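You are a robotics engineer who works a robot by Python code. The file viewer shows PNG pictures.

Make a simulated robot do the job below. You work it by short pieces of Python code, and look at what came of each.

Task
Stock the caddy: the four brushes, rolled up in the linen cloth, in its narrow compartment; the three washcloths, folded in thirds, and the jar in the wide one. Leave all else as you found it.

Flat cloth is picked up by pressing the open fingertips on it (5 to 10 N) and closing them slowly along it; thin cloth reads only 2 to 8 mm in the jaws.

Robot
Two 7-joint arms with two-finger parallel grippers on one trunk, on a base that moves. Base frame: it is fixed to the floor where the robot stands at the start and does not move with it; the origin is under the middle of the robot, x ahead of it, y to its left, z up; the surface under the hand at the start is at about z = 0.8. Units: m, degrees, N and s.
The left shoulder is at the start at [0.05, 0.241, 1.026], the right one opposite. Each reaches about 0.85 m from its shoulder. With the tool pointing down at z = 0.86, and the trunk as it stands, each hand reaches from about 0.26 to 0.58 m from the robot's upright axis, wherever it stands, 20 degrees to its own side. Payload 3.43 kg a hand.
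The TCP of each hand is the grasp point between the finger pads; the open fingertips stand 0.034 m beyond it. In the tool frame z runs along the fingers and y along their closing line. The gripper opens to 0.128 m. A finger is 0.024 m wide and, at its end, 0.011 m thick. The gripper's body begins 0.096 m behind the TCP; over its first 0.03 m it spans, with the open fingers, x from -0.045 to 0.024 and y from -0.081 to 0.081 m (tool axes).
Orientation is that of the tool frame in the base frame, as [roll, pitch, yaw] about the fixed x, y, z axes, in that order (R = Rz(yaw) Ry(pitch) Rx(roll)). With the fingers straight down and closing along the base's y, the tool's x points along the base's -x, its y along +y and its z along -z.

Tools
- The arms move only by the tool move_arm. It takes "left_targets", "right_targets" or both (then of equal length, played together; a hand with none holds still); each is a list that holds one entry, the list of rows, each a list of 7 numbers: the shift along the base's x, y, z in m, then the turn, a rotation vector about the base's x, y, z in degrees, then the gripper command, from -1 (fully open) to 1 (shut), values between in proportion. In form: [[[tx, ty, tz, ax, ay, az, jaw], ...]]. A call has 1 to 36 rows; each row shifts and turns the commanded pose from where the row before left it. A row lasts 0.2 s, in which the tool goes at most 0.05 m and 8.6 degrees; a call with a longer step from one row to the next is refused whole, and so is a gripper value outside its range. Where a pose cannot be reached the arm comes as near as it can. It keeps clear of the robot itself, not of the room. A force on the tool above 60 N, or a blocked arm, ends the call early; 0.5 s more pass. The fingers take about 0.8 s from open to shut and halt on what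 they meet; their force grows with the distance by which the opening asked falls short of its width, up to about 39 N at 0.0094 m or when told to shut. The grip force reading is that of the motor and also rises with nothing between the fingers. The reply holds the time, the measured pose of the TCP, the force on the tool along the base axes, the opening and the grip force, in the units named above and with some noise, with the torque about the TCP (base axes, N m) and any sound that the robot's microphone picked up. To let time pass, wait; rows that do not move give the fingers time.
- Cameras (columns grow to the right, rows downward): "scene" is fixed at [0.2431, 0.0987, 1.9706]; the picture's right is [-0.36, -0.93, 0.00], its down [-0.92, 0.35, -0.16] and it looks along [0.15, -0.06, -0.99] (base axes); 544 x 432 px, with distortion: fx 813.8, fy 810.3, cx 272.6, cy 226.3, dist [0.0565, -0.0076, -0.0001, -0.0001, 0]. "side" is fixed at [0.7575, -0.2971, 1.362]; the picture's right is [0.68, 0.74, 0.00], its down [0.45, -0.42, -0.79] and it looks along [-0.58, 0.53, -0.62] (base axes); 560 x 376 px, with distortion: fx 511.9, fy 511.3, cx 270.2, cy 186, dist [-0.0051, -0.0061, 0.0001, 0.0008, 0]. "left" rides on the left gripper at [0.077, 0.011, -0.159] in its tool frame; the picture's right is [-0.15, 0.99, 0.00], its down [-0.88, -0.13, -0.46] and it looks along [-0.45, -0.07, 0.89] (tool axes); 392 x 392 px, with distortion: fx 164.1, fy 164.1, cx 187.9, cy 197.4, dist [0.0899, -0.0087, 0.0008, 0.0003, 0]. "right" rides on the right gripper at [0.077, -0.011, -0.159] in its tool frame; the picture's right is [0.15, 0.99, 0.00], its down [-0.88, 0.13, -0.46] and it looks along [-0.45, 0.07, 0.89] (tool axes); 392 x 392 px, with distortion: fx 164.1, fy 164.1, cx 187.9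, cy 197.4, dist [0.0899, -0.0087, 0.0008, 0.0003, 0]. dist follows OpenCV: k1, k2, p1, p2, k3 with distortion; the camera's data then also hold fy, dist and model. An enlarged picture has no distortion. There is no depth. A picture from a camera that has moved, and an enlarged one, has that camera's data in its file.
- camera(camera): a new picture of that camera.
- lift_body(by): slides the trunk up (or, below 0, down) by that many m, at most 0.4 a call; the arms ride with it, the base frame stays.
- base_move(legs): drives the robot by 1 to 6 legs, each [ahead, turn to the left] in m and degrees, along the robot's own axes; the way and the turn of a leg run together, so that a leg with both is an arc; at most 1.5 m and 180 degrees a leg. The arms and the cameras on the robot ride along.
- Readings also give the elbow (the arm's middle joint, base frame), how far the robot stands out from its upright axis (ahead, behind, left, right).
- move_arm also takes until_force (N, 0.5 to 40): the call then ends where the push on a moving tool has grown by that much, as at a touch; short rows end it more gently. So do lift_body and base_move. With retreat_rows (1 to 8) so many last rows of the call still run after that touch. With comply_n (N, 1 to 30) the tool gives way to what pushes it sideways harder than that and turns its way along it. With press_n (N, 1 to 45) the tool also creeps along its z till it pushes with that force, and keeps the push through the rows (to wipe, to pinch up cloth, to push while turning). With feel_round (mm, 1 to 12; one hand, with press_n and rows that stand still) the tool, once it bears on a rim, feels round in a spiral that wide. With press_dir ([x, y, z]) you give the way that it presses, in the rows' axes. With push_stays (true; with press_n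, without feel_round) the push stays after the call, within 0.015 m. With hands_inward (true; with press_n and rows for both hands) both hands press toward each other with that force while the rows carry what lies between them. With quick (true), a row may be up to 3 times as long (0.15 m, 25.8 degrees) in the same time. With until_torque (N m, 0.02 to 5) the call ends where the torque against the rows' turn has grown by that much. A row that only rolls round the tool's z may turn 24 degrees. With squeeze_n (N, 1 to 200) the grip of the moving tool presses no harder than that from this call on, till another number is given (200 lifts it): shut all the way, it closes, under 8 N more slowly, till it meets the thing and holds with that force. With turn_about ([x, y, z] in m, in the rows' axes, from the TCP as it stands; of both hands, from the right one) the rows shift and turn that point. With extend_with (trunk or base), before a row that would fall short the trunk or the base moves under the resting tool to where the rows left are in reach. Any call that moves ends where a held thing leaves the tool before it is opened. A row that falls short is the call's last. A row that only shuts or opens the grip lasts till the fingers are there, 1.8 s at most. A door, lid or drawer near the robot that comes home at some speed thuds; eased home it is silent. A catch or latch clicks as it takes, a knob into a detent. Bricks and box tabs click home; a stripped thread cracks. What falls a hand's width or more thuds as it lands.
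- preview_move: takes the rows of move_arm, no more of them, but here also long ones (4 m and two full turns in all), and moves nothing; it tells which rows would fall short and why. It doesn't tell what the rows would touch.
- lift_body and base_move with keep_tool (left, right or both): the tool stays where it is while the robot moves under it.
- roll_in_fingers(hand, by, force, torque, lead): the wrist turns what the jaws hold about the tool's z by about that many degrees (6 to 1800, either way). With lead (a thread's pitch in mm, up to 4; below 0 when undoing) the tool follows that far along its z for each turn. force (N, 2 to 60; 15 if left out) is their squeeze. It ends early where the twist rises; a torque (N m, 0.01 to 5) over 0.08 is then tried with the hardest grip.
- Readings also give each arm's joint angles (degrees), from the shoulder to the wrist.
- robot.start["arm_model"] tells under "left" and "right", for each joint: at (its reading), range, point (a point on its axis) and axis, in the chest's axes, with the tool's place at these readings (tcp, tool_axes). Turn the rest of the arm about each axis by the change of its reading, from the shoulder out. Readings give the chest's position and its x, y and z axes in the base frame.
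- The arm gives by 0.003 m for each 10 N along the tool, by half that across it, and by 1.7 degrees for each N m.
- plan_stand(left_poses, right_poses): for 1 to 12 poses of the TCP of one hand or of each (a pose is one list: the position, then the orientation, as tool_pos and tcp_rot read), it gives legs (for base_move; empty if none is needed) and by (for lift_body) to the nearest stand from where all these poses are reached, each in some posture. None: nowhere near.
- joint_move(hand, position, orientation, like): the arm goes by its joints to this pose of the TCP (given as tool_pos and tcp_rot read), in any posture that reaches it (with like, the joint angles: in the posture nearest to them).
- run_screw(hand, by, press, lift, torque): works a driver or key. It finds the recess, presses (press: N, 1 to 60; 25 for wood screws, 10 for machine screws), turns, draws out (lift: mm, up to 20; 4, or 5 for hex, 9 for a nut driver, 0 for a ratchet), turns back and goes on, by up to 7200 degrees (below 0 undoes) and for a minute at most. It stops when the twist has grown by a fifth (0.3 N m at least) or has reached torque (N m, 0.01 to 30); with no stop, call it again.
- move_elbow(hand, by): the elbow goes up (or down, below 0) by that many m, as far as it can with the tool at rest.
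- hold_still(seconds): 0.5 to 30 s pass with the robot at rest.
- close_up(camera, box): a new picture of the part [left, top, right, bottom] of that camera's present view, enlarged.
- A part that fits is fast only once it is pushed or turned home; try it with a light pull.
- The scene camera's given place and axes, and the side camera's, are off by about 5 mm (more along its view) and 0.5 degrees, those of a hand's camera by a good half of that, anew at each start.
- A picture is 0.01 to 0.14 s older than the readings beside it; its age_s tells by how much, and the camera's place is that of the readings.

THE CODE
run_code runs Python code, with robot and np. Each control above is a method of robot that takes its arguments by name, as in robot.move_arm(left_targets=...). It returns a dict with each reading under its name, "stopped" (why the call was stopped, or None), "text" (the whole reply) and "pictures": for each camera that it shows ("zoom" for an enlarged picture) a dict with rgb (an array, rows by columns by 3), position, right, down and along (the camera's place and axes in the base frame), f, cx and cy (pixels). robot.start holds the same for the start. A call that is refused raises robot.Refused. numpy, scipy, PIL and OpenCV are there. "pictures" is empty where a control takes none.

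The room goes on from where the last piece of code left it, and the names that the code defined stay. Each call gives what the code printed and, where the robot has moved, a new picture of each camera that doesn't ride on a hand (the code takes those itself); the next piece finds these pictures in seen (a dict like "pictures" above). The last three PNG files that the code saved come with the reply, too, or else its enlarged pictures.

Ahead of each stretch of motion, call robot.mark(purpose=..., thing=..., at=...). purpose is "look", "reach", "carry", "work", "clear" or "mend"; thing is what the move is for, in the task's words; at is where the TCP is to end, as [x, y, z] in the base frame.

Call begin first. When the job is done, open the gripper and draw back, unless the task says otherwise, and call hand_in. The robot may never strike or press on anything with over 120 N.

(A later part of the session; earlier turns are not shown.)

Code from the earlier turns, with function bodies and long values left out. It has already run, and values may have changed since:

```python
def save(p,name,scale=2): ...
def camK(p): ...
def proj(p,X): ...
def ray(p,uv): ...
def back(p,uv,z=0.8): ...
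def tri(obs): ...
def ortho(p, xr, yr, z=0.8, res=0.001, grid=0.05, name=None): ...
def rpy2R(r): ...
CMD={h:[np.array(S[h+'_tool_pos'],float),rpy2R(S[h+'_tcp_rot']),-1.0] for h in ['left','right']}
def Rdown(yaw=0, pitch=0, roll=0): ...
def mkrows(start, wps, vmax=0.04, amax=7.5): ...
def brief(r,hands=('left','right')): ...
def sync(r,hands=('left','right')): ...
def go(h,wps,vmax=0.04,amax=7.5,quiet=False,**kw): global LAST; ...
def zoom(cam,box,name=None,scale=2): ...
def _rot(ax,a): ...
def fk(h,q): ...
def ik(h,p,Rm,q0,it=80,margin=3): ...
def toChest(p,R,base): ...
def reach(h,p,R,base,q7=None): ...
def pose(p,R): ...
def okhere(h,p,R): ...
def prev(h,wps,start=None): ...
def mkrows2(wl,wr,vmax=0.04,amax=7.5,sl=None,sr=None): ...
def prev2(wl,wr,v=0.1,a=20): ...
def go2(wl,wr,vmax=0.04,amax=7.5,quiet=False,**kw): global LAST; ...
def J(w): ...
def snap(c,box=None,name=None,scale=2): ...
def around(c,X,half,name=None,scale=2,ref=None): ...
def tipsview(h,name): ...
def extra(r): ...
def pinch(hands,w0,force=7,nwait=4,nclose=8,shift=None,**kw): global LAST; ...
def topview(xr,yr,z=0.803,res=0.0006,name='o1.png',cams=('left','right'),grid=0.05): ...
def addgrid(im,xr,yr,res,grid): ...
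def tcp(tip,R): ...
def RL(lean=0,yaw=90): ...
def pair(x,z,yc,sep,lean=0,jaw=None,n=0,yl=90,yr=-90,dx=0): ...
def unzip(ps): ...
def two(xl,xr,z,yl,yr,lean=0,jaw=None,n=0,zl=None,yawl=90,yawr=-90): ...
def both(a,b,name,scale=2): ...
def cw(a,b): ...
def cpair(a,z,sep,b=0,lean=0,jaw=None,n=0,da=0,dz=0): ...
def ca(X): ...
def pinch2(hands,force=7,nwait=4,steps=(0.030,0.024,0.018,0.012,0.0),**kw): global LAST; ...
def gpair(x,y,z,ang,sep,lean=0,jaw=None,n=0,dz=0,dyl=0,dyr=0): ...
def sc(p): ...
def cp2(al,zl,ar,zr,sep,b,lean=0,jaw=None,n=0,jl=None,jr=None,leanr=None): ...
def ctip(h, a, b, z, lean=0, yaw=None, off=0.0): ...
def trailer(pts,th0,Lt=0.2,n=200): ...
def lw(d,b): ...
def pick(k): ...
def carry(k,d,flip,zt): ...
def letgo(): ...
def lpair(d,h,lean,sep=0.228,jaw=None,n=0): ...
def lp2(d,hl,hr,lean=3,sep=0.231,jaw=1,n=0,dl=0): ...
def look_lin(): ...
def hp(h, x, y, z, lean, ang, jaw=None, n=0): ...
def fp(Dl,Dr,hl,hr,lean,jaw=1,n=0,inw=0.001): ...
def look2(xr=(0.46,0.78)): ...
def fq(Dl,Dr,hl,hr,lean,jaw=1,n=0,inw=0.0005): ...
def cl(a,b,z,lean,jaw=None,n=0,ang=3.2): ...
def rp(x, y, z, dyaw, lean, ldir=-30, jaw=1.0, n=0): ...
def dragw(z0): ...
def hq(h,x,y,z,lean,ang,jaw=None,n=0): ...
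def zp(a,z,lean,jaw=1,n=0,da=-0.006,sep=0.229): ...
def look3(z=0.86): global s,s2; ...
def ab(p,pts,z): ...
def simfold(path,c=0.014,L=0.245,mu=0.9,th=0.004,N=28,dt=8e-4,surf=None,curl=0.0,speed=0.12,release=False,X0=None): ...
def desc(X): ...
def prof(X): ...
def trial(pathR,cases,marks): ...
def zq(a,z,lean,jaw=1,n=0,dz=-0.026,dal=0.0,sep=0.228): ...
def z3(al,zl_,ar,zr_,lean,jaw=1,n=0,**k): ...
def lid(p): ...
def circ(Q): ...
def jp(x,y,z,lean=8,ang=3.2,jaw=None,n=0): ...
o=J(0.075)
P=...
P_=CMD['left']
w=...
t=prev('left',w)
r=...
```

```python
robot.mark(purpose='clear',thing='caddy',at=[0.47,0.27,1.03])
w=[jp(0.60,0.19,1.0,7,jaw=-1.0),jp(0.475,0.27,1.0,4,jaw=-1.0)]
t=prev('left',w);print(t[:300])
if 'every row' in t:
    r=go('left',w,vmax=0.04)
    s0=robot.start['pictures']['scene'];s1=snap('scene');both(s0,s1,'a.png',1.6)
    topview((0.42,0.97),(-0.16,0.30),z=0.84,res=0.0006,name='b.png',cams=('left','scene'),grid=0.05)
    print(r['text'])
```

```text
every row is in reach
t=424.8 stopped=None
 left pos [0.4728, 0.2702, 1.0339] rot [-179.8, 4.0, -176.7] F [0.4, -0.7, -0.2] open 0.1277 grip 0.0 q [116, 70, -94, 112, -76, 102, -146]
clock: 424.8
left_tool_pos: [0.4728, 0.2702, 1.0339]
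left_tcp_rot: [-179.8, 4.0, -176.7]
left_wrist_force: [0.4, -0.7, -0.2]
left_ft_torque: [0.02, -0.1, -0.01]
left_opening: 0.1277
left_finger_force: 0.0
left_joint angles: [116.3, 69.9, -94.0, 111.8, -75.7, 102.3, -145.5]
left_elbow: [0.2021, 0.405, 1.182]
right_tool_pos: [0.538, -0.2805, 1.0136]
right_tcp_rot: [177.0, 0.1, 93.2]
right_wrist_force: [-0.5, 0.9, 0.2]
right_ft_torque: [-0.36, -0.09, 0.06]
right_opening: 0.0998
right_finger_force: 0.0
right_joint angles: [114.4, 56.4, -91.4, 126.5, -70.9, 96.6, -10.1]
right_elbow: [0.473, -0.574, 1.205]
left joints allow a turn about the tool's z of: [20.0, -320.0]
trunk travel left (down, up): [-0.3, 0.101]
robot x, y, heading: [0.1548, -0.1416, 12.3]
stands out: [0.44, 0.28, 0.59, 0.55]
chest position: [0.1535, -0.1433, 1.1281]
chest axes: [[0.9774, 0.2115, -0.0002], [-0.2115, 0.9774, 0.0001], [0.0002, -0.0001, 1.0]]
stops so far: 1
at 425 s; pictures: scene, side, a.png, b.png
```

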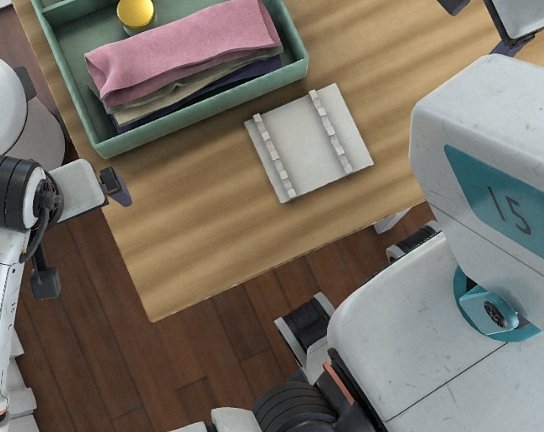

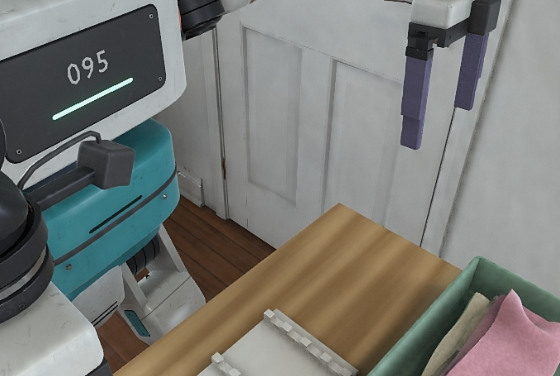

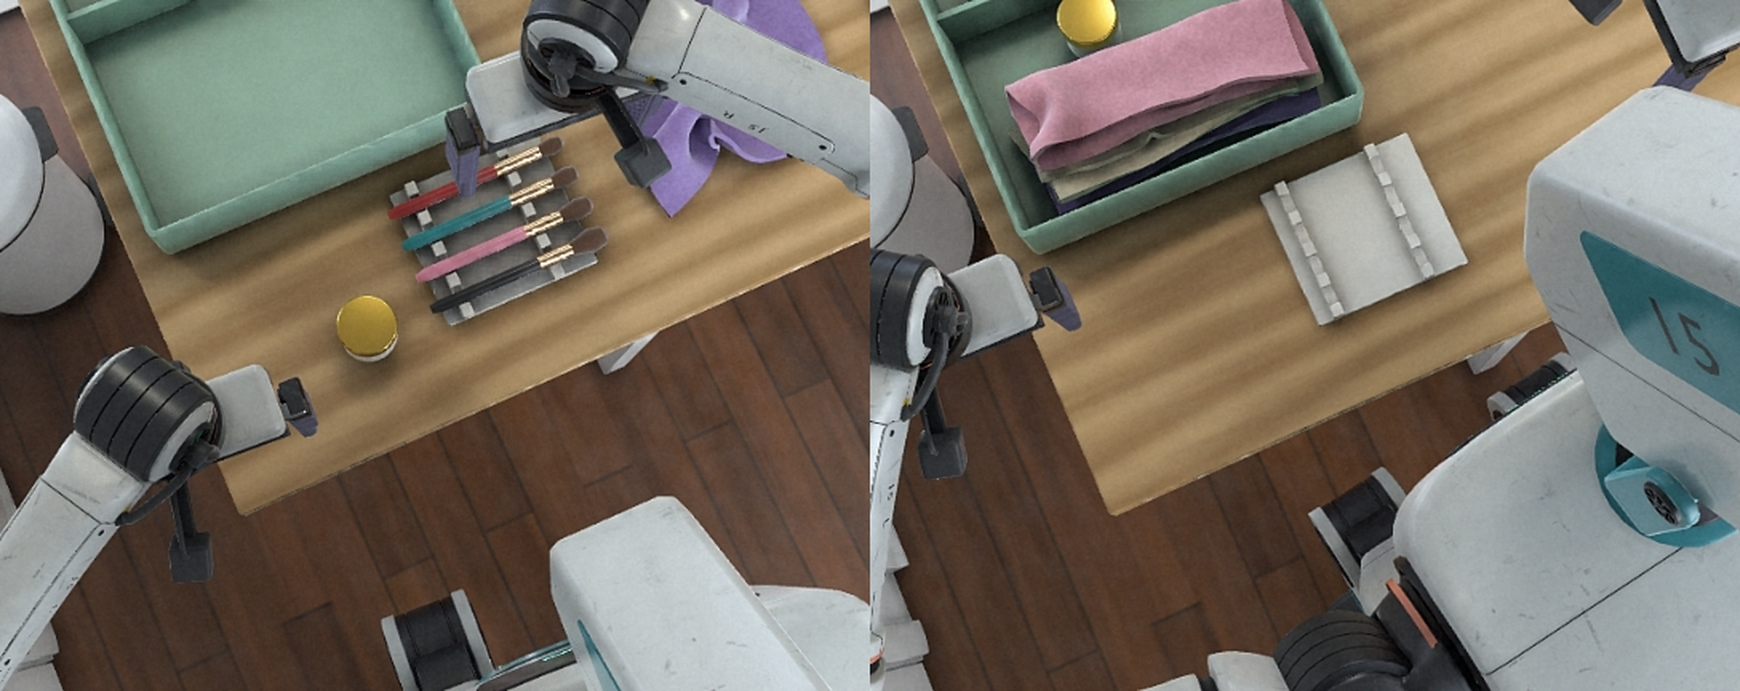

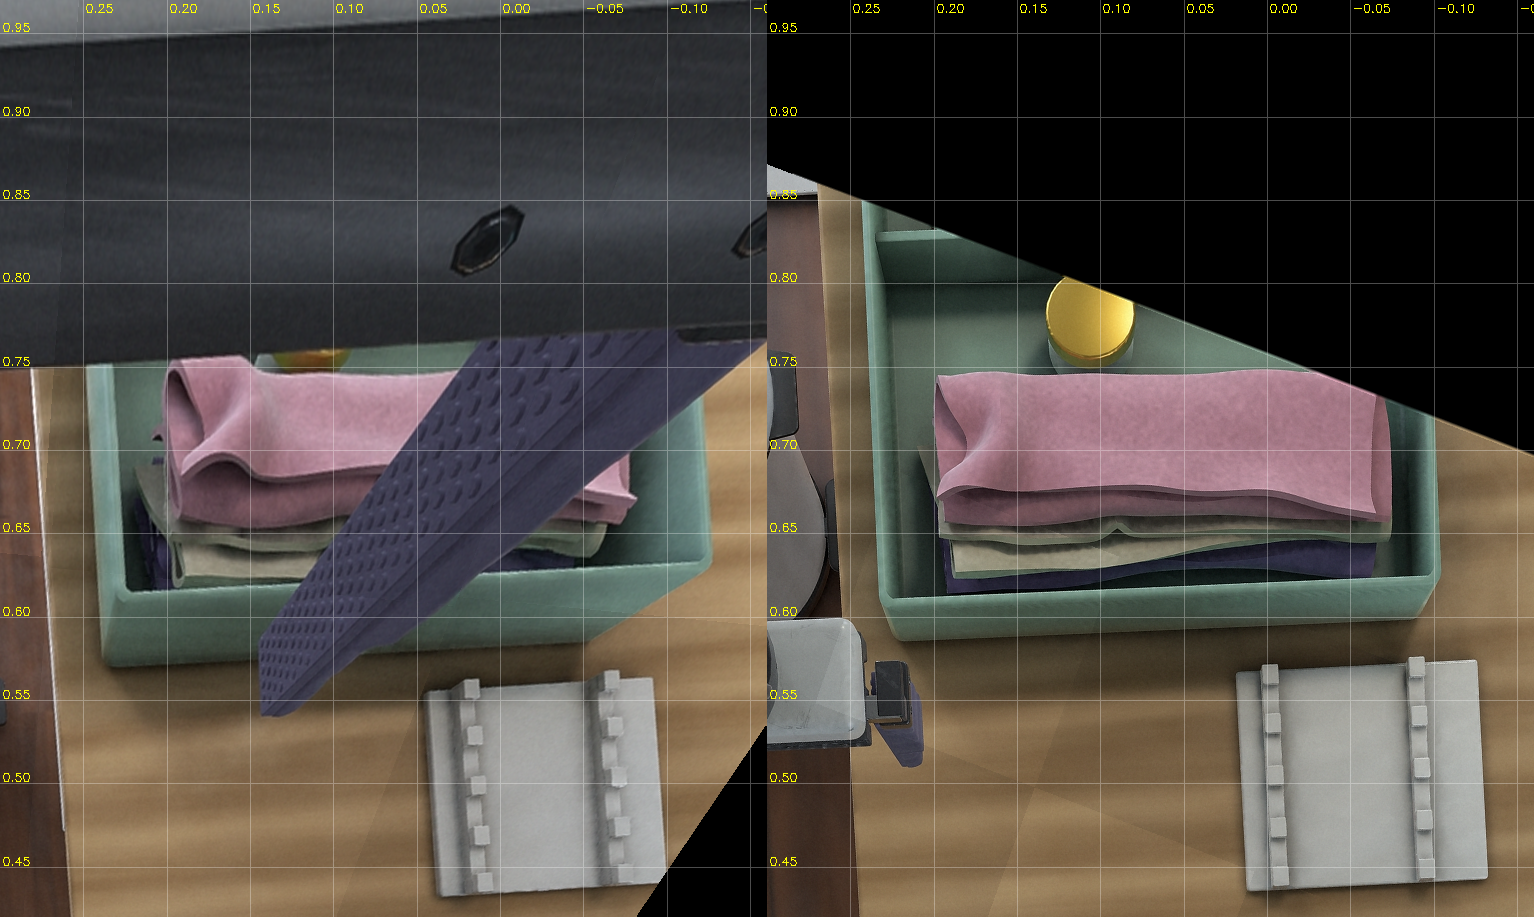

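Request:
hand_in()

```text
Handed in.
```

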